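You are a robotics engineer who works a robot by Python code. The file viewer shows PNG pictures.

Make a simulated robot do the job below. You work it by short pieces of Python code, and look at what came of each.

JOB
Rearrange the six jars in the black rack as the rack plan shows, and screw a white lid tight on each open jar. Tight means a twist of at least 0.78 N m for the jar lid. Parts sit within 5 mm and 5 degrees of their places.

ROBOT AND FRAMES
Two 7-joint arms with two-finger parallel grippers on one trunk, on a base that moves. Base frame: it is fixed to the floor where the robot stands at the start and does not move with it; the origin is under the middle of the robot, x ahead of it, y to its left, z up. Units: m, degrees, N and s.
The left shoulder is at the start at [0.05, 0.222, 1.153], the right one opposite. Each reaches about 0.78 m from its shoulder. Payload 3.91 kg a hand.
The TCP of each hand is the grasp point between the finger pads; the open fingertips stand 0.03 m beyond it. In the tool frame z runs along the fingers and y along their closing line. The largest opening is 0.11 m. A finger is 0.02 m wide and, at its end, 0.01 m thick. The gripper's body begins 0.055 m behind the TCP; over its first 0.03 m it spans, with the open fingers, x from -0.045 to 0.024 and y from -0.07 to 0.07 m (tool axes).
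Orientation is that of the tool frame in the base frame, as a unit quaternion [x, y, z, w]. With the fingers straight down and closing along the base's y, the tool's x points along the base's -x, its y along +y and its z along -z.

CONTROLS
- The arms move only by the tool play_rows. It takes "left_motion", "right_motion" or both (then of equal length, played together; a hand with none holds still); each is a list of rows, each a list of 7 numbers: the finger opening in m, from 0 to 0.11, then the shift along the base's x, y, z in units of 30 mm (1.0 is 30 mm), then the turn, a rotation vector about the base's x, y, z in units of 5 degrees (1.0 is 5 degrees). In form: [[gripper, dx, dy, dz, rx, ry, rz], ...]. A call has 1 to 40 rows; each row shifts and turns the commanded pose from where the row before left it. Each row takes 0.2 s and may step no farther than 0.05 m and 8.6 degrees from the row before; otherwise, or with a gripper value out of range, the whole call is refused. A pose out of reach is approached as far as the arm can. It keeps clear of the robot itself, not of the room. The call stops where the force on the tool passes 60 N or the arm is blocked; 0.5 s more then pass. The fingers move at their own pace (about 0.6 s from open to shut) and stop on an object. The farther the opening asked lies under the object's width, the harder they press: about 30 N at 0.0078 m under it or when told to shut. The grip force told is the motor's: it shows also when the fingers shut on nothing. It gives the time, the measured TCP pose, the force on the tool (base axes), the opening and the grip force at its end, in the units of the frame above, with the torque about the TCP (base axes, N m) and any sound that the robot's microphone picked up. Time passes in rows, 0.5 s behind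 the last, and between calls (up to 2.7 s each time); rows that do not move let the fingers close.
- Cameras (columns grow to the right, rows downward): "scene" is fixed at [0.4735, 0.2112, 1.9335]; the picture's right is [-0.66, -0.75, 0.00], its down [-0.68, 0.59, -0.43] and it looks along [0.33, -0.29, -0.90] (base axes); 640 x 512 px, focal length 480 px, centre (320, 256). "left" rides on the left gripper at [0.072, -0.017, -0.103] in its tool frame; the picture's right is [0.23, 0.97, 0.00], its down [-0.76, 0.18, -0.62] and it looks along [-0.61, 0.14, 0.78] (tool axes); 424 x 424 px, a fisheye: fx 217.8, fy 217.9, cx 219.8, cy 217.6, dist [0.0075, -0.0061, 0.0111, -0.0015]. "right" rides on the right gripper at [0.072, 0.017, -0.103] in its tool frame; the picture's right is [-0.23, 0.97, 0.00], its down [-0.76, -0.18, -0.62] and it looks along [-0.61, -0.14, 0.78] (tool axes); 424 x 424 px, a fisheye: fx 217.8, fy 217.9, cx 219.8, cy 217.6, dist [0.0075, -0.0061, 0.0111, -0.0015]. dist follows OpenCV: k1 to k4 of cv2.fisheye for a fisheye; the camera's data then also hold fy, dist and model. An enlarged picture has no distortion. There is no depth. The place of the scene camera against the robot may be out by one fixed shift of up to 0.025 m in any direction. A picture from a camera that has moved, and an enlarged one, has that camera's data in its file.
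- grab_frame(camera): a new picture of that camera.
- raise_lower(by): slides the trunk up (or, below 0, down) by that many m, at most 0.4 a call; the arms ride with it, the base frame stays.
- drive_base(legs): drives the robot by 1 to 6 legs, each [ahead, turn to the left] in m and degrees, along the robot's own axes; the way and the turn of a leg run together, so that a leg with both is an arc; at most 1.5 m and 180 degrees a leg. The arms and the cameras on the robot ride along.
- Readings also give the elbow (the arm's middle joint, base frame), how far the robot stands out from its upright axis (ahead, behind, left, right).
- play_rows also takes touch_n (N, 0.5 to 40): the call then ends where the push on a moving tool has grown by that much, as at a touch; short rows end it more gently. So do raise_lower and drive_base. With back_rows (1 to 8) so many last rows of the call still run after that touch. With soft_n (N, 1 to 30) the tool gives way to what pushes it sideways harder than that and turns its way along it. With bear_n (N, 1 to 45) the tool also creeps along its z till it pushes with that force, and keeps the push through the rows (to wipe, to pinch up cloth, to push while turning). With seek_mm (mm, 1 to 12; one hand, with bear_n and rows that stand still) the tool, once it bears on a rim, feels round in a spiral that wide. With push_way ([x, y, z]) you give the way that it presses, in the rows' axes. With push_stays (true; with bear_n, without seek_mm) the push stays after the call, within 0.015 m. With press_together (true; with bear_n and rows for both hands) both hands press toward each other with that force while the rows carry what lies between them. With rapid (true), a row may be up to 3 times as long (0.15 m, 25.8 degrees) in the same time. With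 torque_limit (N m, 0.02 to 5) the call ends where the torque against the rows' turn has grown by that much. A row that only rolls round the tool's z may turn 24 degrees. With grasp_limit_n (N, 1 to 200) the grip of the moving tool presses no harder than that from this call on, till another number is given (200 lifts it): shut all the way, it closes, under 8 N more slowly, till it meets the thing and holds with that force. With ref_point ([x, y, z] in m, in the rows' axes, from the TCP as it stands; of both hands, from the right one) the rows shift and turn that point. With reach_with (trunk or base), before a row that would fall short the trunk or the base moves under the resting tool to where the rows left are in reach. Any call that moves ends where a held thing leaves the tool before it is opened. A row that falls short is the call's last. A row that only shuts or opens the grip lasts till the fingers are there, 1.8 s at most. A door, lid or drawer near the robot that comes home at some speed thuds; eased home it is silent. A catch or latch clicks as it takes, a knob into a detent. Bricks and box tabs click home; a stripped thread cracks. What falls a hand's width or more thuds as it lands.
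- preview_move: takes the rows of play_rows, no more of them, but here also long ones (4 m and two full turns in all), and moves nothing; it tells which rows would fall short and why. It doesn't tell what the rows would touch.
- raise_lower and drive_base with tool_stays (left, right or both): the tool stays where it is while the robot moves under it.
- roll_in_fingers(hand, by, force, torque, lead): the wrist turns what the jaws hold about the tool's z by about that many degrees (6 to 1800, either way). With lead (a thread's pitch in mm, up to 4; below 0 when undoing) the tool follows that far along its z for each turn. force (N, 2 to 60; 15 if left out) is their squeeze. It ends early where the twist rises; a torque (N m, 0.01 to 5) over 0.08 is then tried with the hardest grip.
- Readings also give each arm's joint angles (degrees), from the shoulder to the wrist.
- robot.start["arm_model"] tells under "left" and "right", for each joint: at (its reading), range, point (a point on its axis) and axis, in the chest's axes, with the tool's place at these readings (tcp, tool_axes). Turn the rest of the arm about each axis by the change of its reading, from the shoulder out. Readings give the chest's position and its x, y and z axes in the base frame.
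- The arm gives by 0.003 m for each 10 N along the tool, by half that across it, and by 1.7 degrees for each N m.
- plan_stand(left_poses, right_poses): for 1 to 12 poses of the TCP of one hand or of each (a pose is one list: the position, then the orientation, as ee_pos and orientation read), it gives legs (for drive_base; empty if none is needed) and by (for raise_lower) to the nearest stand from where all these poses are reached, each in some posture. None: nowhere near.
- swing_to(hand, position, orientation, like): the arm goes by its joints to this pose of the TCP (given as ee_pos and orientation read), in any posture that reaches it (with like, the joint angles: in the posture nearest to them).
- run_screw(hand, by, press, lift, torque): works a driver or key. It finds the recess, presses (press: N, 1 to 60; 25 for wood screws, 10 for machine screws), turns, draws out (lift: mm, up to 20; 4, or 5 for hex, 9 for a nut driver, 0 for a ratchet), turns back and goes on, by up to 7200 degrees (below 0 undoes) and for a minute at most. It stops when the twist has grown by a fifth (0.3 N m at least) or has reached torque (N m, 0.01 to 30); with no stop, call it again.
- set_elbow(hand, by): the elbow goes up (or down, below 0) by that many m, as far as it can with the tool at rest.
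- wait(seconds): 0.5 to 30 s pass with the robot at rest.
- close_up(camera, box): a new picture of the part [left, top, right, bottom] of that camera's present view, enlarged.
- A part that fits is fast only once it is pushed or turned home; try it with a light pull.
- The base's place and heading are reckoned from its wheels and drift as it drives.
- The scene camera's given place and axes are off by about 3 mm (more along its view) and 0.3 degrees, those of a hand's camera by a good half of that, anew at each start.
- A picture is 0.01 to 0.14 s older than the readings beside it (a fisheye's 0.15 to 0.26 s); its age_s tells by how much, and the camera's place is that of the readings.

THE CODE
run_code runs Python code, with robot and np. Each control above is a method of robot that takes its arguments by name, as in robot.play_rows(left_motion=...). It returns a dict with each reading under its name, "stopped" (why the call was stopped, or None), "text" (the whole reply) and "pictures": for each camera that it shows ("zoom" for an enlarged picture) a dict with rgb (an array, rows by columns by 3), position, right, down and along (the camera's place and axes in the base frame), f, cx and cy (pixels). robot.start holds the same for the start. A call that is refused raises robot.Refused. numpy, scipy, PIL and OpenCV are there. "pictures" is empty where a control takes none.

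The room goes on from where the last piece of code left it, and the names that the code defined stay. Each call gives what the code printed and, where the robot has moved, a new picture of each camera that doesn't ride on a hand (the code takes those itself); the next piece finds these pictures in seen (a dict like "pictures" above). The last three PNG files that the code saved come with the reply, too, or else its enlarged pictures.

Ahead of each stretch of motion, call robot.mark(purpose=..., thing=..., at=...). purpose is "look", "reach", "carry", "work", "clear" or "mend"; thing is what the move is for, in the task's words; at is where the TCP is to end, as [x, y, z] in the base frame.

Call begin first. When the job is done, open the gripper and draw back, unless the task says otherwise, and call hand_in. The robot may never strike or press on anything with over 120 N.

Request:
begin()

```text
The code runs in /workdir/runs/start0.
clock: 0.0
left_ee_pos: [0.3237, 0.1112, 1.1839]
left_orientation: [-0.001, 1.0, 0.0, -0.001]
left_wrist_force: [0.1, 0.1, 0.1]
left_wrist_torque: [0.0, -0.04, 0.0]
left_finger_gap: 0.1101
left_finger_force: 0.0
left_joint angles: [122.0, 35.7, -81.7, 110.0, 124.7, -104.7, 80.9]
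left_elbow: [0.2623, 0.3817, 1.2894]
right_ee_pos: [0.3229, -0.1113, 1.1669]
right_orientation: [-0.001, 1.0, 0.0, 0.0]
right_wrist_force: [0.1, -0.3, 0.4]
right_wrist_torque: [0.04, -0.02, -0.02]
right_finger_gap: 0.1103
right_finger_force: 0.0
right_joint angles: [104.3, 32.8, -63.7, 112.8, -63.5, 115.2, -91.1]
right_elbow: [0.2994, -0.3697, 1.2265]
trunk travel left (down, up): [-0.395, 0.088]
robot x, y, heading: [0.0036, 0.0009, -0.2]
stands out: [0.375, 0.293, 0.441, 0.437]
chest position: [0.0011, 0.001, 1.1535]
chest axes: [[1.0, 0.0, 0.0], [0.0, 1.0, 0.0], [0.0, 0.0, 1.0]]
at 0 s; pictures: scene
```

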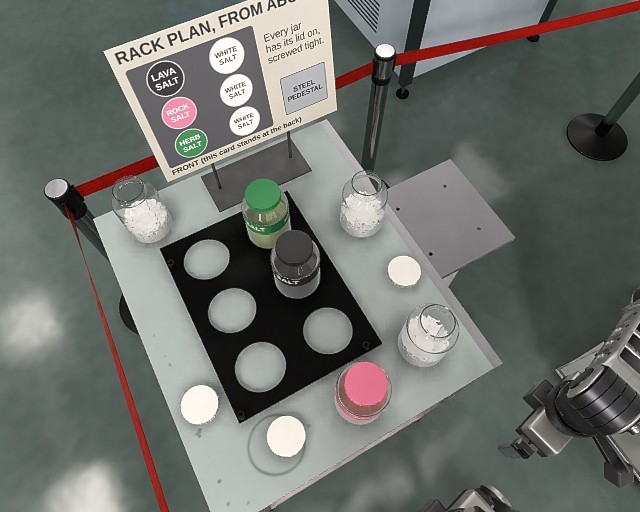

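```python
import json
from PIL import Image
s=robot.start
for k,v in s.items():
    if k not in('pictures','text'): print(k,v)
for c,p in s['pictures'].items():
    print(c,{k:v for k,v in p.items() if k!='rgb'})
r=robot.close_up(camera='scene',box=[90,0,350,208]); Image.fromarray(r['pictures']['zoom']['rgb']).save('z0.png')
print(r['text'])
print({k:v for k,v in r['pictures']['zoom'].items() if k!='rgb'}, r['pictures']['zoom']['rgb'].shape)
for c in ['left','right']:
    r=robot.grab_frame(camera=c); Image.fromarray(r['pictures'][c]['rgb']).save(c+'.png')
    print({k:v for k,v in r['pictures'][c].items() if k!='rgb'})
```

```text
stopped None
clock 0.0
left_ee_pos [0.3237, 0.1112, 1.1839]
left_orientation [-0.001, 1.0, 0.0, -0.001]
left_wrist_force [0.1, 0.1, 0.1]
left_wrist_torque [0.0, -0.04, 0.0]
left_finger_gap 0.1101
left_finger_force 0.0
left_joint angles [122.0, 35.7, -81.7, 110.0, 124.7, -104.7, 80.9]
left_elbow [0.2623, 0.3817, 1.2894]
right_ee_pos [0.3229, -0.1113, 1.1669]
right_orientation [-0.001, 1.0, 0.0, 0.0]
right_wrist_force [0.1, -0.3, 0.4]
right_wrist_torque [0.04, -0.02, -0.02]
right_finger_gap 0.1103
right_finger_force 0.0
right_joint angles [104.3, 32.8, -63.7, 112.8, -63.5, 115.2, -91.1]
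right_elbow [0.2994, -0.3697, 1.2265]
trunk travel left (down, up) [-0.395, 0.088]
robot x, y, heading [0.0036, 0.0009, -0.2]
stands out [0.375, 0.293, 0.441, 0.437]
chest position [0.0011, 0.001, 1.1535]
chest axes [[1.0, 0.0, 0.0], [0.0, 1.0, 0.0], [0.0, 0.0, 1.0]]
arm_model {'left': {'at': [121.98, 35.65, -81.74, 109.96, 124.7, -104.74, 80.86], 'range': [[-66.0, 170.0], [-23.0, 147.0], [-147.0, 147.0], [2.0, 144.0], [-164.0, 164.0], [-115.0, 115.0], [-172.0, 172.0]], 'point': [[0.05, 0.1578, 0.0], [0.05, 0.2222, 0.0], [0.1115, 0.2743, 0.0384], [0.2634, 0.3796, 0.1366], [0.2933, 0.2971, 0.1711], [0.3233, 0.1101, 0.221], [0.3233, 0.1101, 0.166]], 'axis': [[0.0, -1.0, 0.0], [-0.5296, 0.0, 0.8482], [-0.6892, -0.5829, -0.4303], [0.5951, -0.1168, -0.7951], [-0.1532, 0.9548, -0.2549], [-0.9874, -0.1583, 0.0002], [0.0001, 0.0004, 1.0]], 'slides': [False, False, False, False, False, False, False], 'tcp': [0.3232, 0.11, 0.031], 'tool_axes': [[-1.0, 0.0005, 0.0001], [0.0005, 1.0, -0.0004], [-0.0001, -0.0004, -1.0]]}, 'right': {'at': [104.31, 32.84, -63.73, 112.83, -63.46, 115.16, -91.11], 'range': [[-66.0, 170.0], [-23.0, 147.0], [-147.0, 147.0], [2.0, 144.0], [-164.0, 164.0], [-115.0, 115.0], [-172.0, 172.0]], 'point': [[0.05, -0.1578, 0.0], [0.05, -0.2222, 0.0], [0.1227, -0.2707, 0.0185], [0.2995, -0.3686, 0.0728], [0.3189, -0.2893, 0.1201], [0.3224, -0.1121, 0.2034], [0.3224, -0.1121, 0.1484]], 'axis': [[0.0, -1.0, 0.0], [0.2472, 0.0, -0.969], [0.8141, -0.5423, 0.2077], [-0.4543, -0.3719, 0.8095], [0.0176, 0.9048, 0.4255], [-0.9998, 0.0195, -0.0001], [0.0001, 0.0004, -1.0]], 'slides': [False, False, False, False, False, False, False], 'tcp': [0.3224, -0.1121, 0.0134], 'tool_axes': [[-1.0, 0.0001, -0.0001], [0.0001, 1.0, 0.0004], [0.0001, 0.0004, -1.0]]}}
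scene {'position': array([0.4735, 0.2112, 1.9335]), 'right': array([-0.659 , -0.7522,  0.    ]), 'down': array([-0.6781,  0.5941, -0.4327]), 'along': array([ 0.3254, -0.2851, -0.9016]), 'f': 479.7, 'cx': 320.0, 'cy': 256.0, 'age_s': 0.092}
right {'position': array([ 0.2499, -0.0949,  1.2676]), 'right': array([0.2282, 0.9736, 0.002 ]), 'down': array([ 0.7611, -0.1797,  0.6232]), 'along': array([ 0.6071, -0.1407, -0.782 ]), 'f': 217.8, 'cx': 219.8, 'cy': 217.6, 'fy': 217.9, 'dist': array([ 0.0075, -0.0061,  0.0111, -0.0015]), 'model': 'fisheye', 'age_s': 0.203}
left {'position': array([0.2509, 0.094 , 1.2865]), 'right': array([-0.2276,  0.9738,  0.0013]), 'down': array([0.7622, 0.1773, 0.6226]), 'along': array([ 0.6061,  0.1427, -0.7825]), 'f': 217.8, 'cx': 219.8, 'cy': 217.6, 'fy': 217.9, 'dist': array([ 0.0075, -0.0061,  0.0111, -0.0015]), 'model': 'fisheye', 'age_s': 0.235}
2.46 times; it has an f, cx and cy of its own
{'position': array([0.4735, 0.2112, 1.9335]), 'right': array([-0.659 , -0.7522,  0.    ]), 'down': array([-0.6781,  0.5941, -0.4327]), 'along': array([ 0.3254, -0.2851, -0.9016]), 'f': 1180.7, 'cx': 566.2, 'cy': 630.2, 'age_s': 0.092} (512, 640, 3)
{'position': array([0.2509, 0.094 , 1.2865]), 'right': array([-0.2276,  0.9738,  0.0013]), 'down': array([0.7622, 0.1773, 0.6226]), 'along': array([ 0.6061,  0.1427, -0.7825]), 'f': 217.8, 'cx': 219.8, 'cy': 217.6, 'fy': 217.9, 'dist': array([ 0.0075, -0.0061,  0.0111, -0.0015]), 'model': 'fisheye', 'age_s': 0.235}
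{'position': array([ 0.2499, -0.0949,  1.2676]), 'right': array([0.2282, 0.9736, 0.002 ]), 'down': array([ 0.7611, -0.1797,  0.6232]), 'along': array([ 0.6071, -0.1407, -0.782 ]), 'f': 217.8, 'cx': 219.8, 'cy': 217.6, 'fy': 217.9, 'dist': array([ 0.0075, -0.0061,  0.0111, -0.0015]), 'model': 'fisheye', 'age_s': 0.203}
at 0 s; pictures: z0.png, left.png, right.png
```

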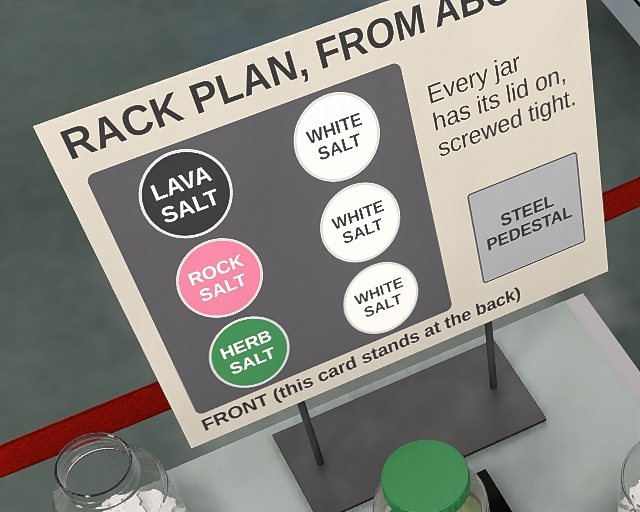

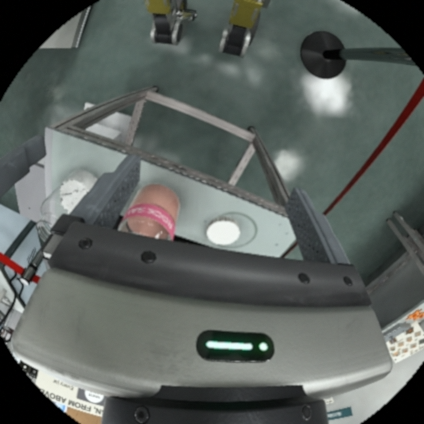

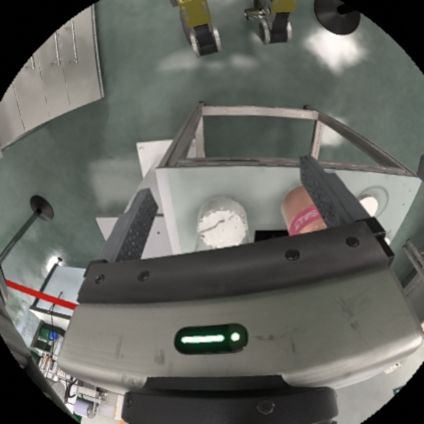

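```python
Z={}
for n,b in dict(a=[80,150,300,326],b=[230,150,450,326],c=[150,300,370,476]).items():
    r=robot.close_up(camera='scene',box=b); Z[n]=r['pictures']['zoom']; Image.fromarray(Z[n]['rgb']).resize((1280,1024),Image.LANCZOS).save(f'z{n}.png')
```

```text
at 0 s; pictures: za.png, zb.png, zc.png
```

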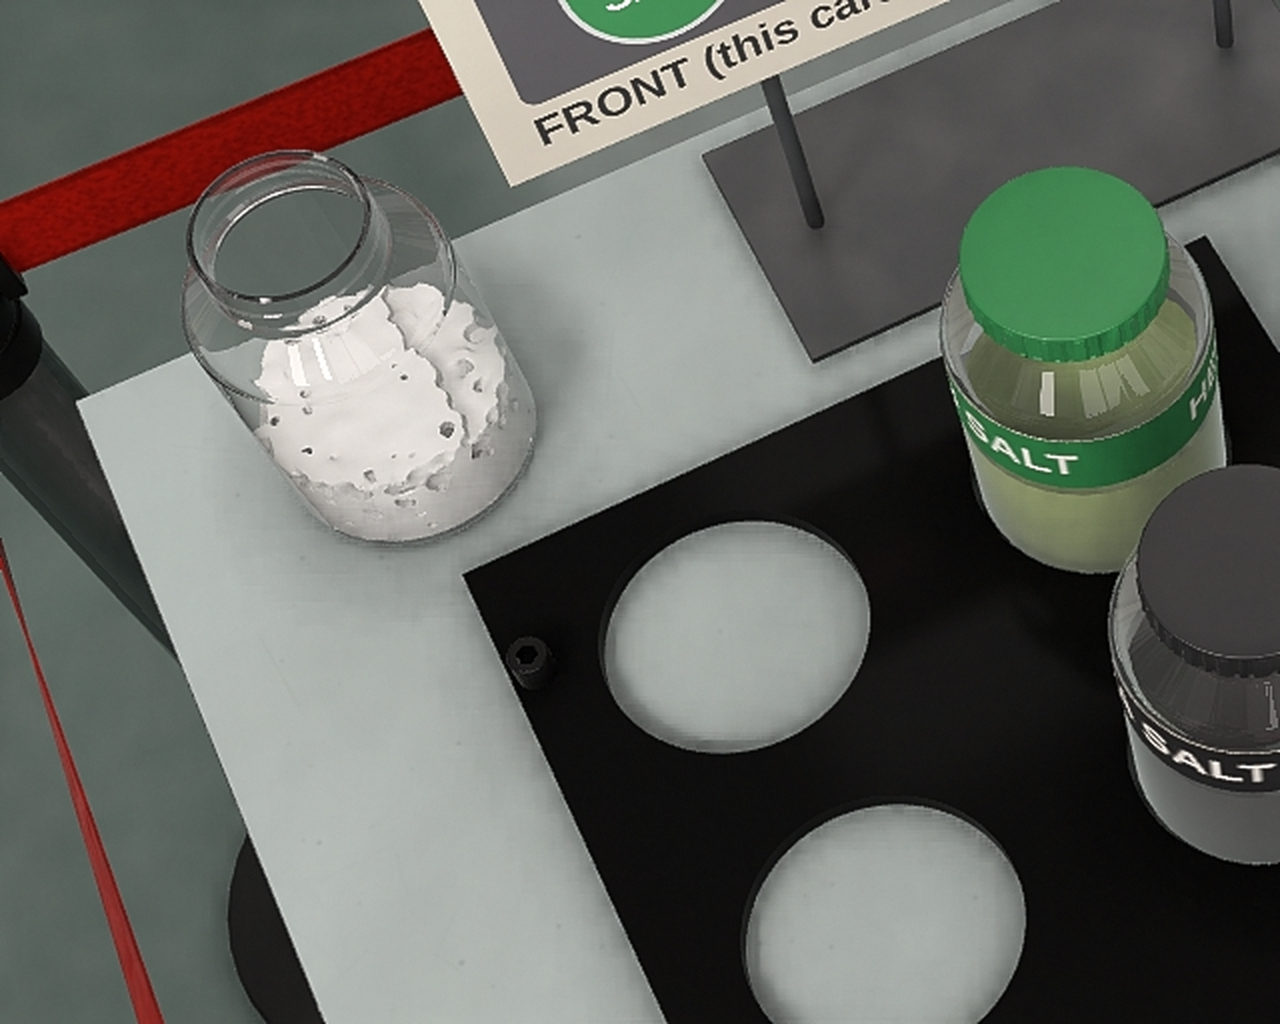

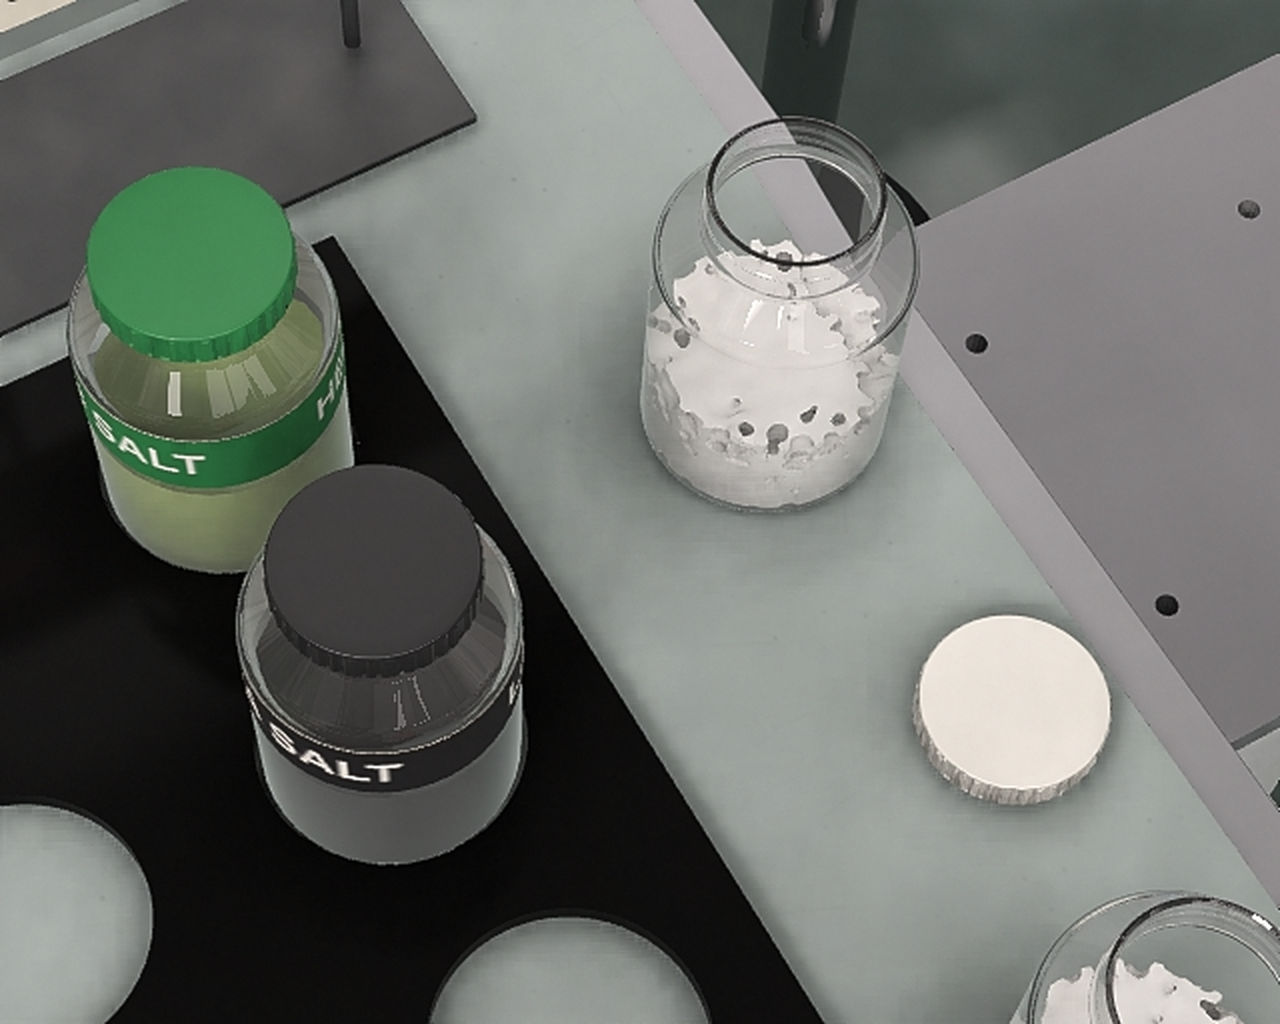

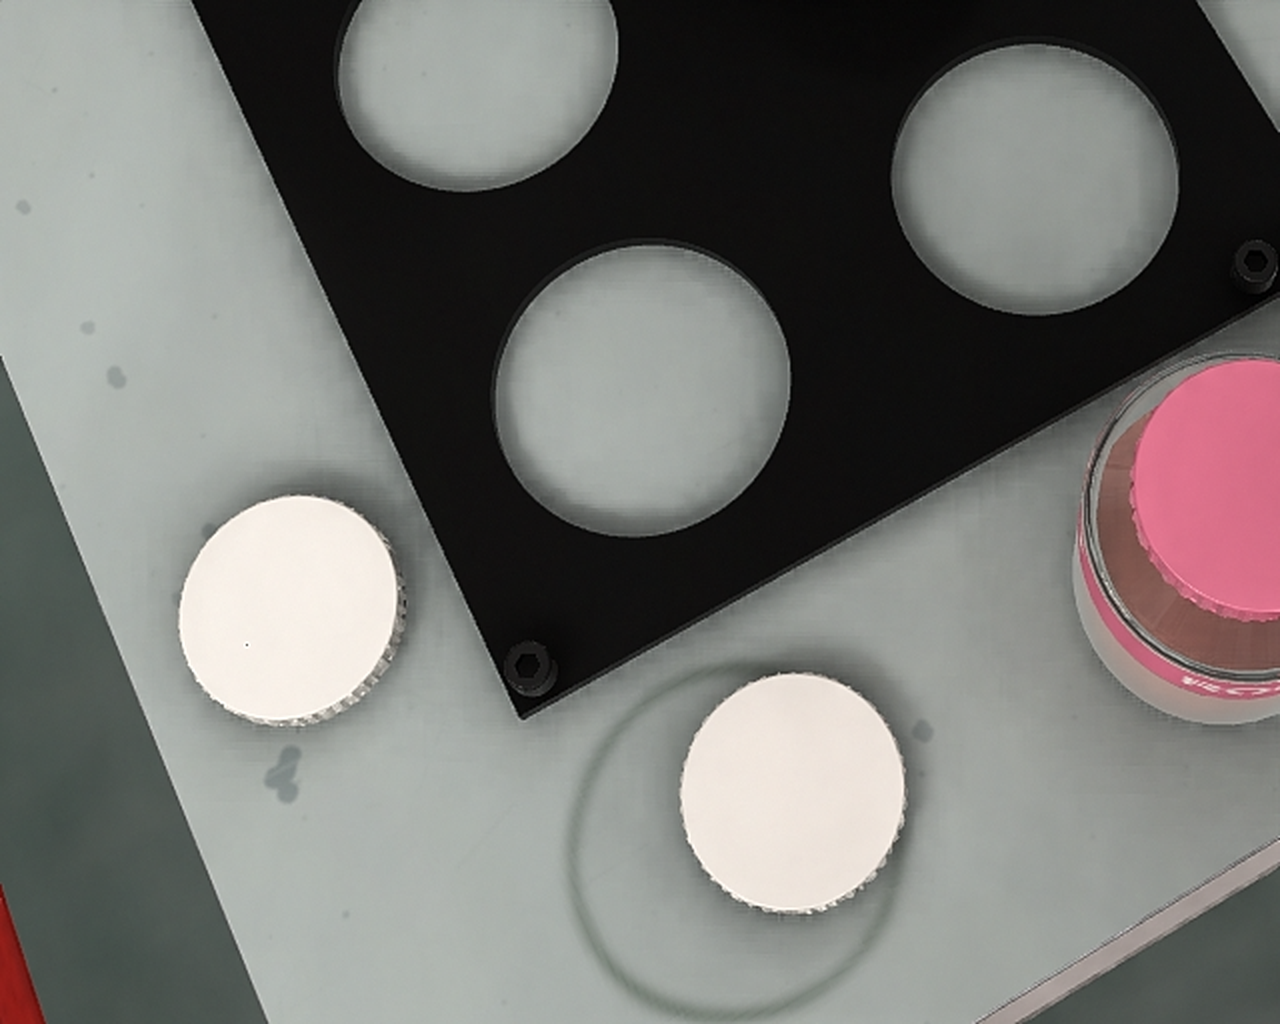

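```python
for n,b in dict(d=[310,270,530,446]).items():
    r=robot.close_up(camera='scene',box=b); Z[n]=r['pictures']['zoom']; Image.fromarray(Z[n]['rgb']).resize((1280,1024),Image.LANCZOS).save(f'z{n}.png')
r=robot.close_up(camera='left',box=[40,80,300,280]); Z['L']=r['pictures']['zoom']; Image.fromarray(Z['L']['rgb']).save('zL.png'); print(Z['L']['rgb'].shape,{k:v for k,v in Z['L'].items() if k!='rgb'})
r=robot.close_up(camera='right',box=[140,90,400,290]); Z['R']=r['pictures']['zoom']; Image.fromarray(Z['R']['rgb']).save('zR.png'); print({k:v for k,v in Z['R'].items() if k!='rgb'})
```

```text
(424, 424, 3) {'position': array([0.2509, 0.094 , 1.2865]), 'right': array([-0.2276,  0.9738,  0.0013]), 'down': array([0.7622, 0.1773, 0.6226]), 'along': array([ 0.6061,  0.1427, -0.7825]), 'f': 240.7, 'cx': 315.8, 'cy': 286.0, 'age_s': 0.235}
{'position': array([ 0.2499, -0.0949,  1.2676]), 'right': array([0.2282, 0.9736, 0.002 ]), 'down': array([ 0.7611, -0.1797,  0.6232]), 'along': array([ 0.6071, -0.1407, -0.782 ]), 'f': 247.3, 'cx': 107.8, 'cy': 267.2, 'age_s': 0.203}
at 0 s; pictures: zd.png, zL.png, zR.png
```

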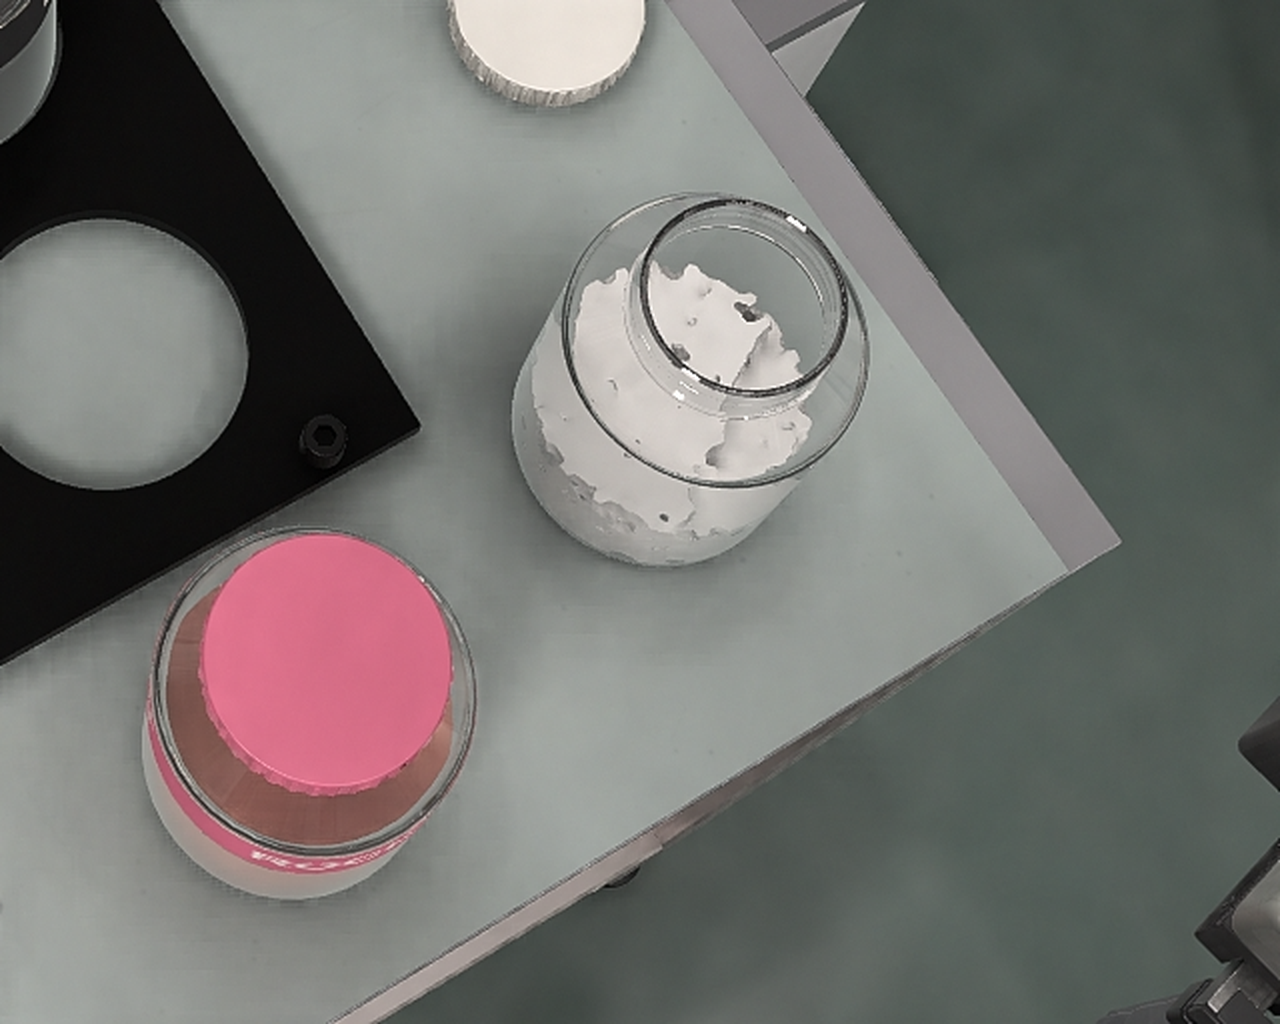

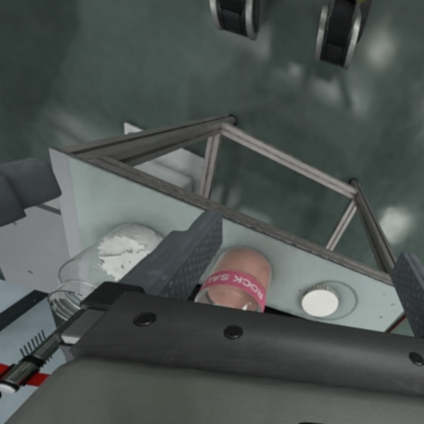

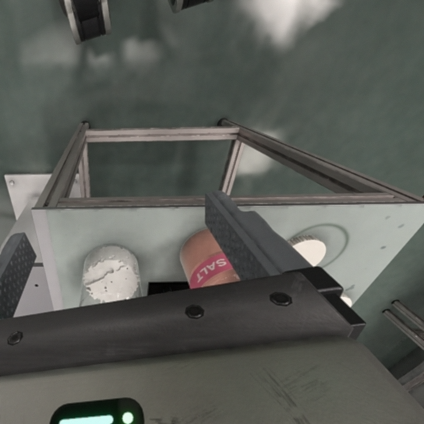

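```python
import cv2
from scipy.spatial.transform import Rotation as Rot
from scipy.optimize import least_squares
def ray(p,u,v):
    if p.get('model')=='fisheye':
        K=np.array([[p['f'],0,p['cx']],[0,p['fy'],p['cy']],[0,0,1]])
        xd=(u-p['cx'])/p['f']; yd=(v-p['cy'])/p['fy']; td=np.hypot(xd,yd); t=td; k=p['dist']
        for _ in range(30): t=td/(1+k[0]*t**2+k[1]*t**4+k[2]*t**6+k[3]*t**8)
        d=np.sin(t)*(xd*p['right']+yd*p['down'])/max(td,1e-9)+np.cos(t)*p['along']
    else:
        d=(u-p['cx'])/p['f']*p['right']+(v-p['cy'])/p['f']*p['down']+p['along']
    return np.array(p['position']),d/np.linalg.norm(d)
def proj(p,X):
    X=np.atleast_2d(X)-p['position']
    x=X@p['right'];y=X@p['down'];z=X@p['along']
    if p.get('model')=='fisheye':
        r=np.hypot(x,y); t=np.arctan2(r,z); k=p['dist']; td=t*(1+k[0]*t**2+k[1]*t**4+k[2]*t**6+k[3]*t**8)
        return np.c_[p['cx']+p['f']*td*x/r,p['cy']+p['fy']*td*y/r]
    return np.c_[p['cx']+p['f']*x/z,p['cy']+p['f']*y/z]
def onz(p,u,v,z):
    o,d=ray(p,u,v); return o+d*(z-o[2])/d[2]
def tri(rays):
    A=np.zeros((3,3));b=np.zeros(3)
    for o,d in rays:
        M=np.eye(3)-np.outer(d,d);A+=M;b+=M@o
    X=np.linalg.solve(A,b)
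    return X,[np.linalg.norm(np.cross(X-o,d)) for o,d in rays]
def zoom(cam,box,name=None,scale=2):
    p=robot.close_up(camera=cam,box=[int(x) for x in box])['pictures']['zoom']
    if name:
        im=Image.fromarray(p['rgb']); im.resize((im.width*scale,im.height*scale),Image.LANCZOS).save(name+'.png')
    return p
np.set_printoptions(precision=4,suppress=True)
Z['L1']=zoom('left',[190,190,300,300],'L1')
Z['L2']=zoom('left',[30,110,150,230],'L2')
Z['R1']=zoom('right',[145,150,265,270],'R1')
```

```text
at 0 s; pictures: L1.png, L2.png, R1.png
```

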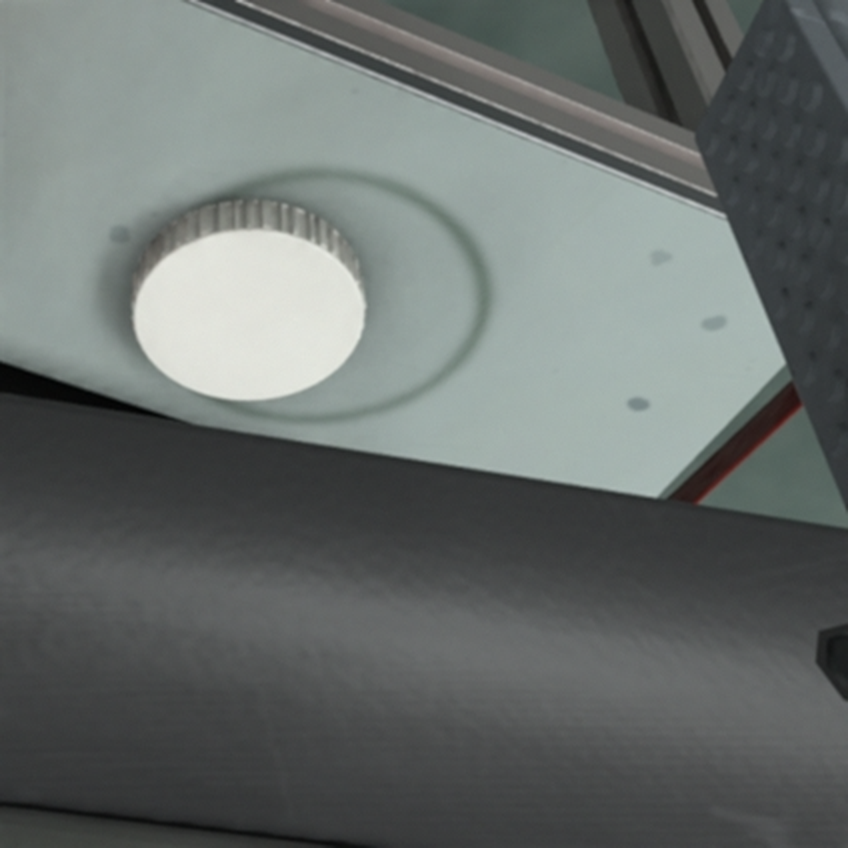

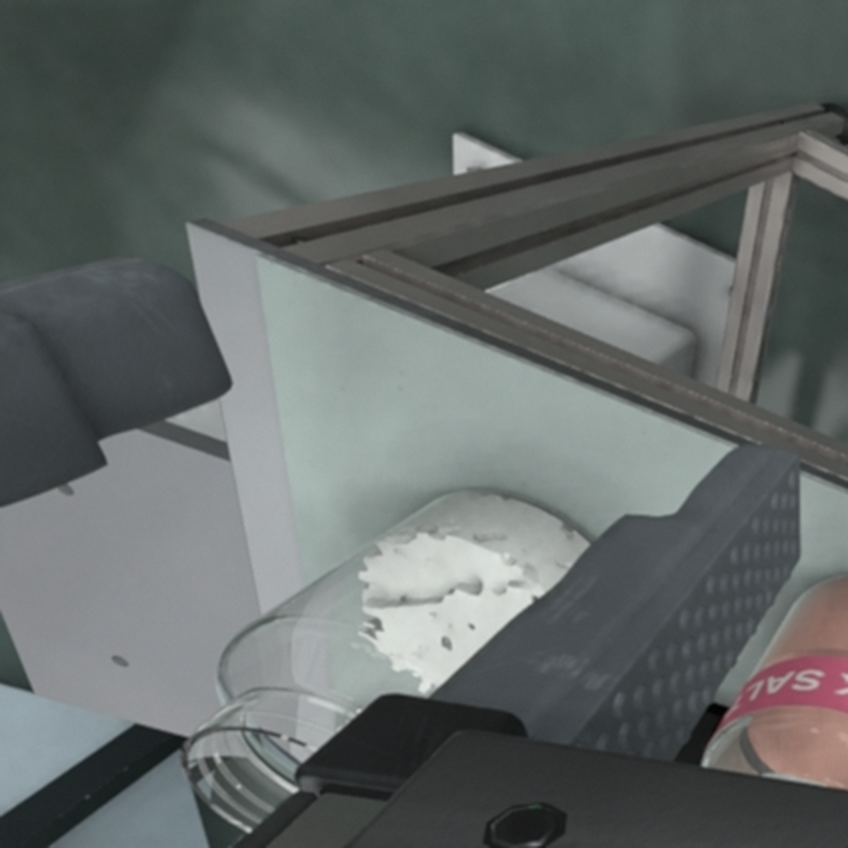

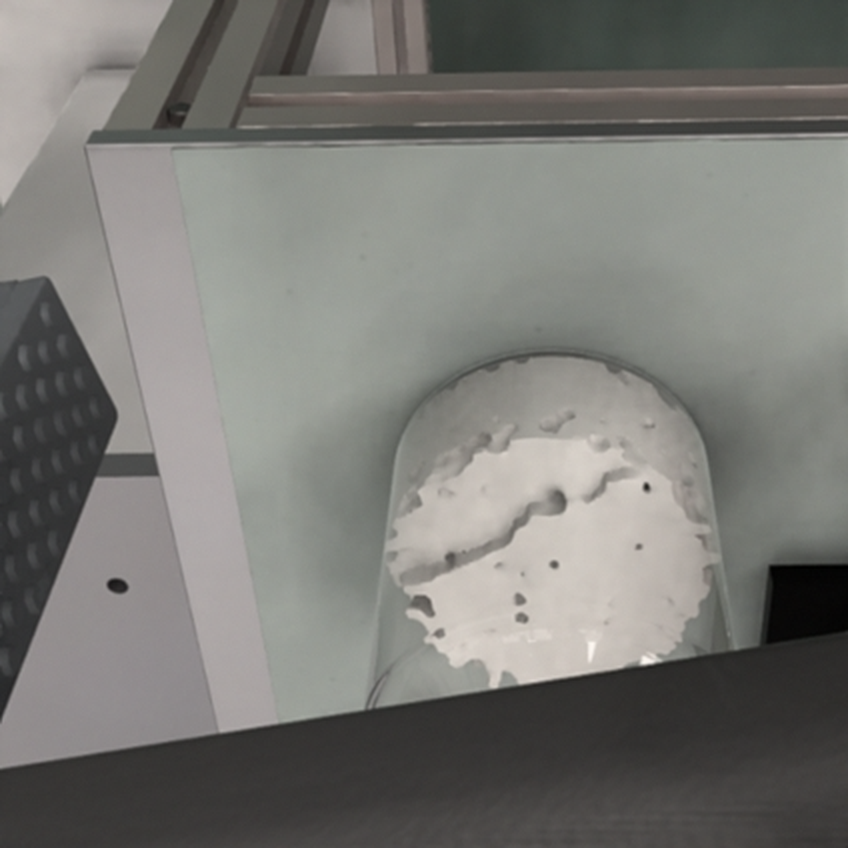

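```python
Z['R2']=zoom('right',[325,150,424,249],'R2')
Z['e']=zoom('scene',[180,400,320,512],'ze')
def R2(n,u,v): return ray(Z[n],u/2,v/2)
print('corner LR',tri([R2('L2',187,224),R2('R1',87,146)]))
print('corner2 LR',tri([R2('L2',257,254),R2('R1',172,149)]))
print('corner LRS',tri([R2('L2',187,224),R2('R1',87,146),R2('d',1121,542)]))
print('stain',tri([R2('L1',120,235),R2('c',922,731)]))
print('lid',tri([R2('L1',249,314),R2('c',793,791)]))
```

```text
corner LR (array([ 0.3902, -0.2505,  0.9078]), [np.float64(0.0007250850029256641), np.float64(0.0007250850029257448)])
corner2 LR (array([ 0.3963, -0.2287,  0.9071]), [np.float64(0.0004620307782905527), np.float64(0.00046203077829058394)])
corner LRS (array([ 0.3914, -0.2473,  0.9066]), [np.float64(0.003430948546514999), np.float64(0.0037816707654995006), np.float64(0.006983086046609927)])
stain (array([0.576 , 0.1454, 0.8893]), [np.float64(0.009636265533236554), np.float64(0.009636265533236524)])
lid (array([0.5902, 0.193 , 0.9009]), [np.float64(0.009548182539799862), np.float64(0.009548182539799903)])
at 0 s; pictures: R2.png, ze.png
```

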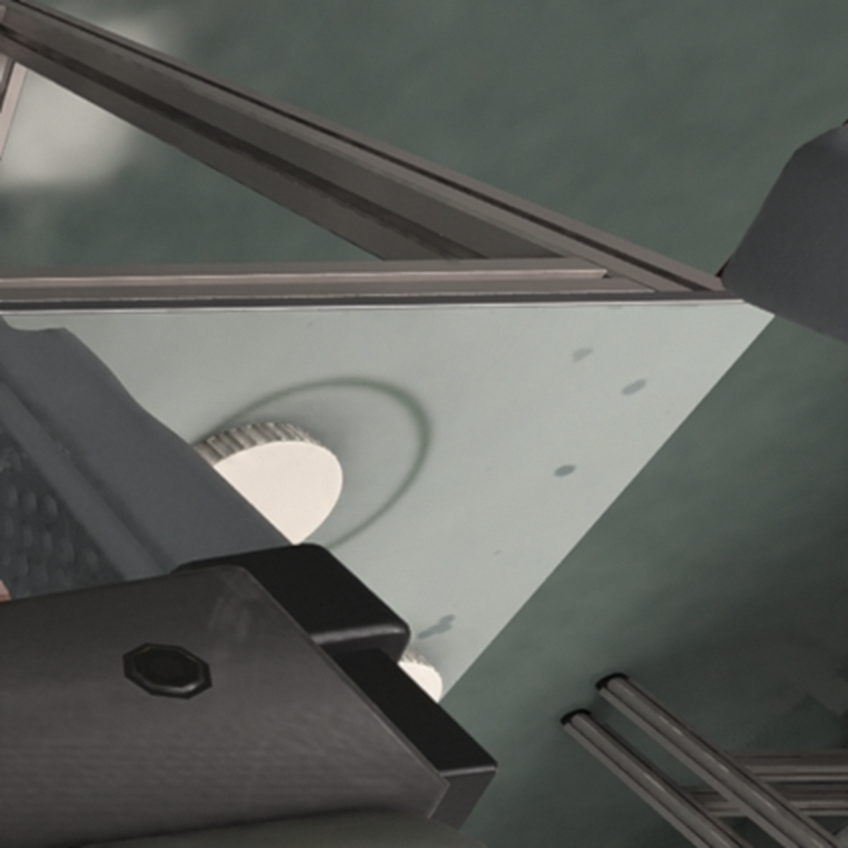

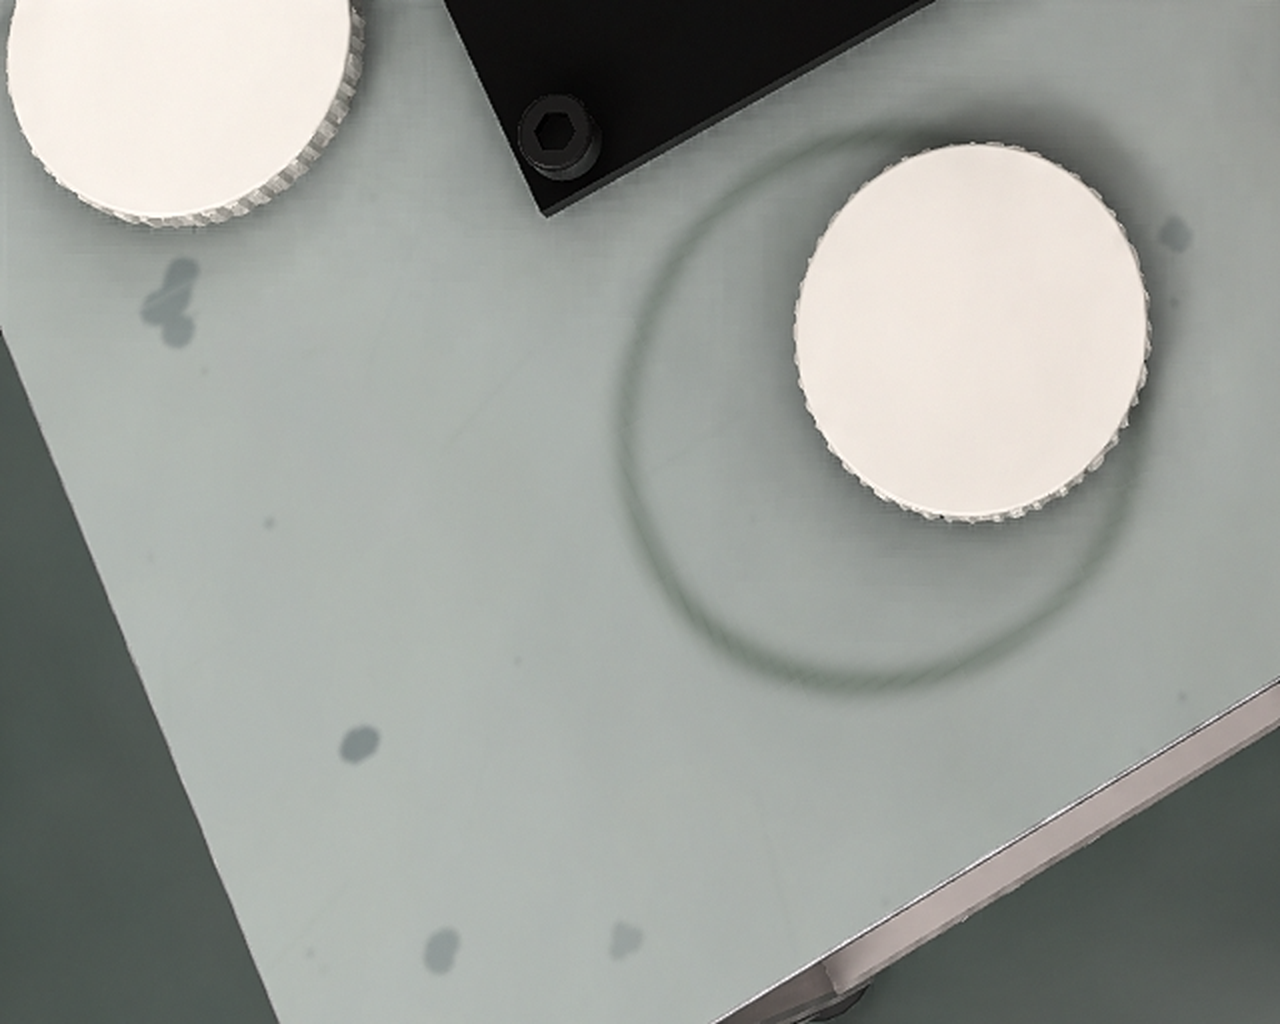

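```python
cam_of=lambda n: 'left' if n[0]=='L' else 'right' if n[0]=='R' else 'scene'
OBS={ # name:(on table?, [(view,u,v)])  in 2x px
'corner':(1,[('L2',187,224),('R1',87,146),('d',1121,542)]),
'corner2':(1,[('L2',257,254),('R1',172,149),('d',1068,572)]),
's0':(1,[('L1',120,235),('e',1175,234)]),
's1':(1,[('L1',638,404),('R2',565,470),('e',359,744)]),
's2':(1,[('L1',713,323),('R2',634,387),('e',441,950)]),
's3':(1,[('L1',660,257),('R2',582,354),('e',625,941)]),
's4':(1,[('R1',290,292),('d',930,495)]),
's5':(1,[('R1',363,257),('d',899,552),('L2',401,387)]),
's6':(1,[('L1',354,90),('e',1182,697),('R2',311,325)]),
's7':(1,[('R2',497,552),('e',269,522)]),
'lid':(0,[('L1',249,315),('e',972,329)]),
'rackFR':(0,[('R1',772,571),('d',420,426)]),
}
def corr(p,par):
    # par: 6 numbers in camera axes (shift, rot)
    q=dict(p); M=np.c_[p['right'],p['down'],p['along']]
    u,_,vt=np.linalg.svd(M); M=u@vt
    q['position']=p['position']+M@par[:3]
    M2=M@Rot.from_rotvec(par[3:]).as_matrix()
    q['right'],q['down'],q['along']=M2.T
    return q
def bundle(OBS,verbose=True):
    names=list(OBS)
    X0=[tri([R2(*o) for o in OBS[n][1]])[0] for n in names]
    def f(x):
        P=dict(scene=x[0:6],left=x[6:12],right=x[12:18]); zt=x[18]; res=[]
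        res+=list(x[0:3]/0.014)+list(x[3:6]/np.radians(0.25))
        for k in(6,12): res+=list(x[k:k+3]/0.0016)+list(x[k+3:k+6]/np.radians(0.17))
        for i,n in enumerate(names):
            X=x[19+3*i:22+3*i]
            if OBS[n][0]: res.append((X[2]-zt)/0.0003)
            for v,uu,vv in OBS[n][1]:
                res+=list((proj(corr(Z[v],P[cam_of(v)]),X)[0]-[uu/2,vv/2])/0.7)
        return np.array(res)
    x0=np.r_[np.zeros(18),0.9,np.ravel(X0)]
    s=least_squares(f,x0,x_scale=1e-3)
    C=np.linalg.inv(s.jac.T@s.jac); sd=np.sqrt(np.diag(C)); x=s.x
    if verbose:
        print('cost',s.cost,'zt',x[18],sd[18]); print(x[:18].reshape(3,6)); print(sd[:18].reshape(3,6))
        for i,n in enumerate(names): print(n,x[19+3*i:22+3*i],sd[19+3*i:22+3*i])
    return dict(scene=x[0:6],left=x[6:12],right=x[12:18]),x[18]
CP,ZT=bundle(OBS)
print(corr(Z['d'],CP['scene'])['position']-Z['d']['position'])
```

```text
cost 8.466817453103914 zt 0.8989841061721922 0.004898173582531879
[[ 0.0137 -0.0033  0.0225 -0.0007  0.0022 -0.0014]
 [ 0.0011  0.0002  0.0013  0.0008  0.0001  0.0013]
 [-0.0011  0.0004 -0.0012 -0.0013  0.0002 -0.0017]]
[[0.0049 0.0056 0.0068 0.004  0.0033 0.0025]
 [0.0015 0.0013 0.0012 0.0024 0.0023 0.0018]
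 [0.0015 0.0013 0.0012 0.0025 0.0022 0.0018]]
corner [ 0.3935 -0.256   0.899 ] [0.0023 0.0035 0.0049]
corner2 [ 0.3994 -0.2332  0.899 ] [0.0023 0.0032 0.0049]
s0 [0.5696 0.1361 0.8991] [0.0041 0.0022 0.0049]
s1 [0.6052 0.3307 0.899 ] [0.0046 0.0043 0.0049]
s2 [0.5629 0.3406 0.899 ] [0.0041 0.0044 0.0049]
s3 [0.5393 0.3112 0.899 ] [0.0038 0.004  0.0049]
s4 [ 0.4508 -0.2167  0.899 ] [0.0029 0.003  0.0049]
s5 [ 0.4443 -0.192   0.899 ] [0.0028 0.0027 0.0049]
s6 [0.4984 0.1949 0.8989] [0.0033 0.0027 0.0049]
s7 [0.6527 0.3198 0.899 ] [0.0051 0.0041 0.0049]
lid [0.5822 0.1822 0.9131] [0.0043 0.0026 0.0048]
rackFR [ 0.5922 -0.0917  0.9025] [0.0044 0.0018 0.0048]
[ 0.0006 -0.0187 -0.0189]
at 0 s; pictures: none, as the robot has not moved
```

```python
def gam(rgb,g=0.45): return (255*(rgb/255.)**g).astype(np.uint8)
p=zoom('scene',[150,180,400,430]); Z['rack']=p
im=Image.fromarray(gam(p['rgb'])); im.resize((im.width*2,im.height*2),Image.LANCZOS).save('rack.png'); print(im.size)
p=zoom('scene',[150,220,260,308]); Z['rack2']=p
im=Image.fromarray(gam(p['rgb'])); im.resize((im.width*2,im.height*2),Image.LANCZOS).save('rack2.png')
Z['ja']=zoom('scene',[90,165,200,253],'ja')
```

```text
(640, 512)
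at 0 s; pictures: rack.png, rack2.png, ja.png
```

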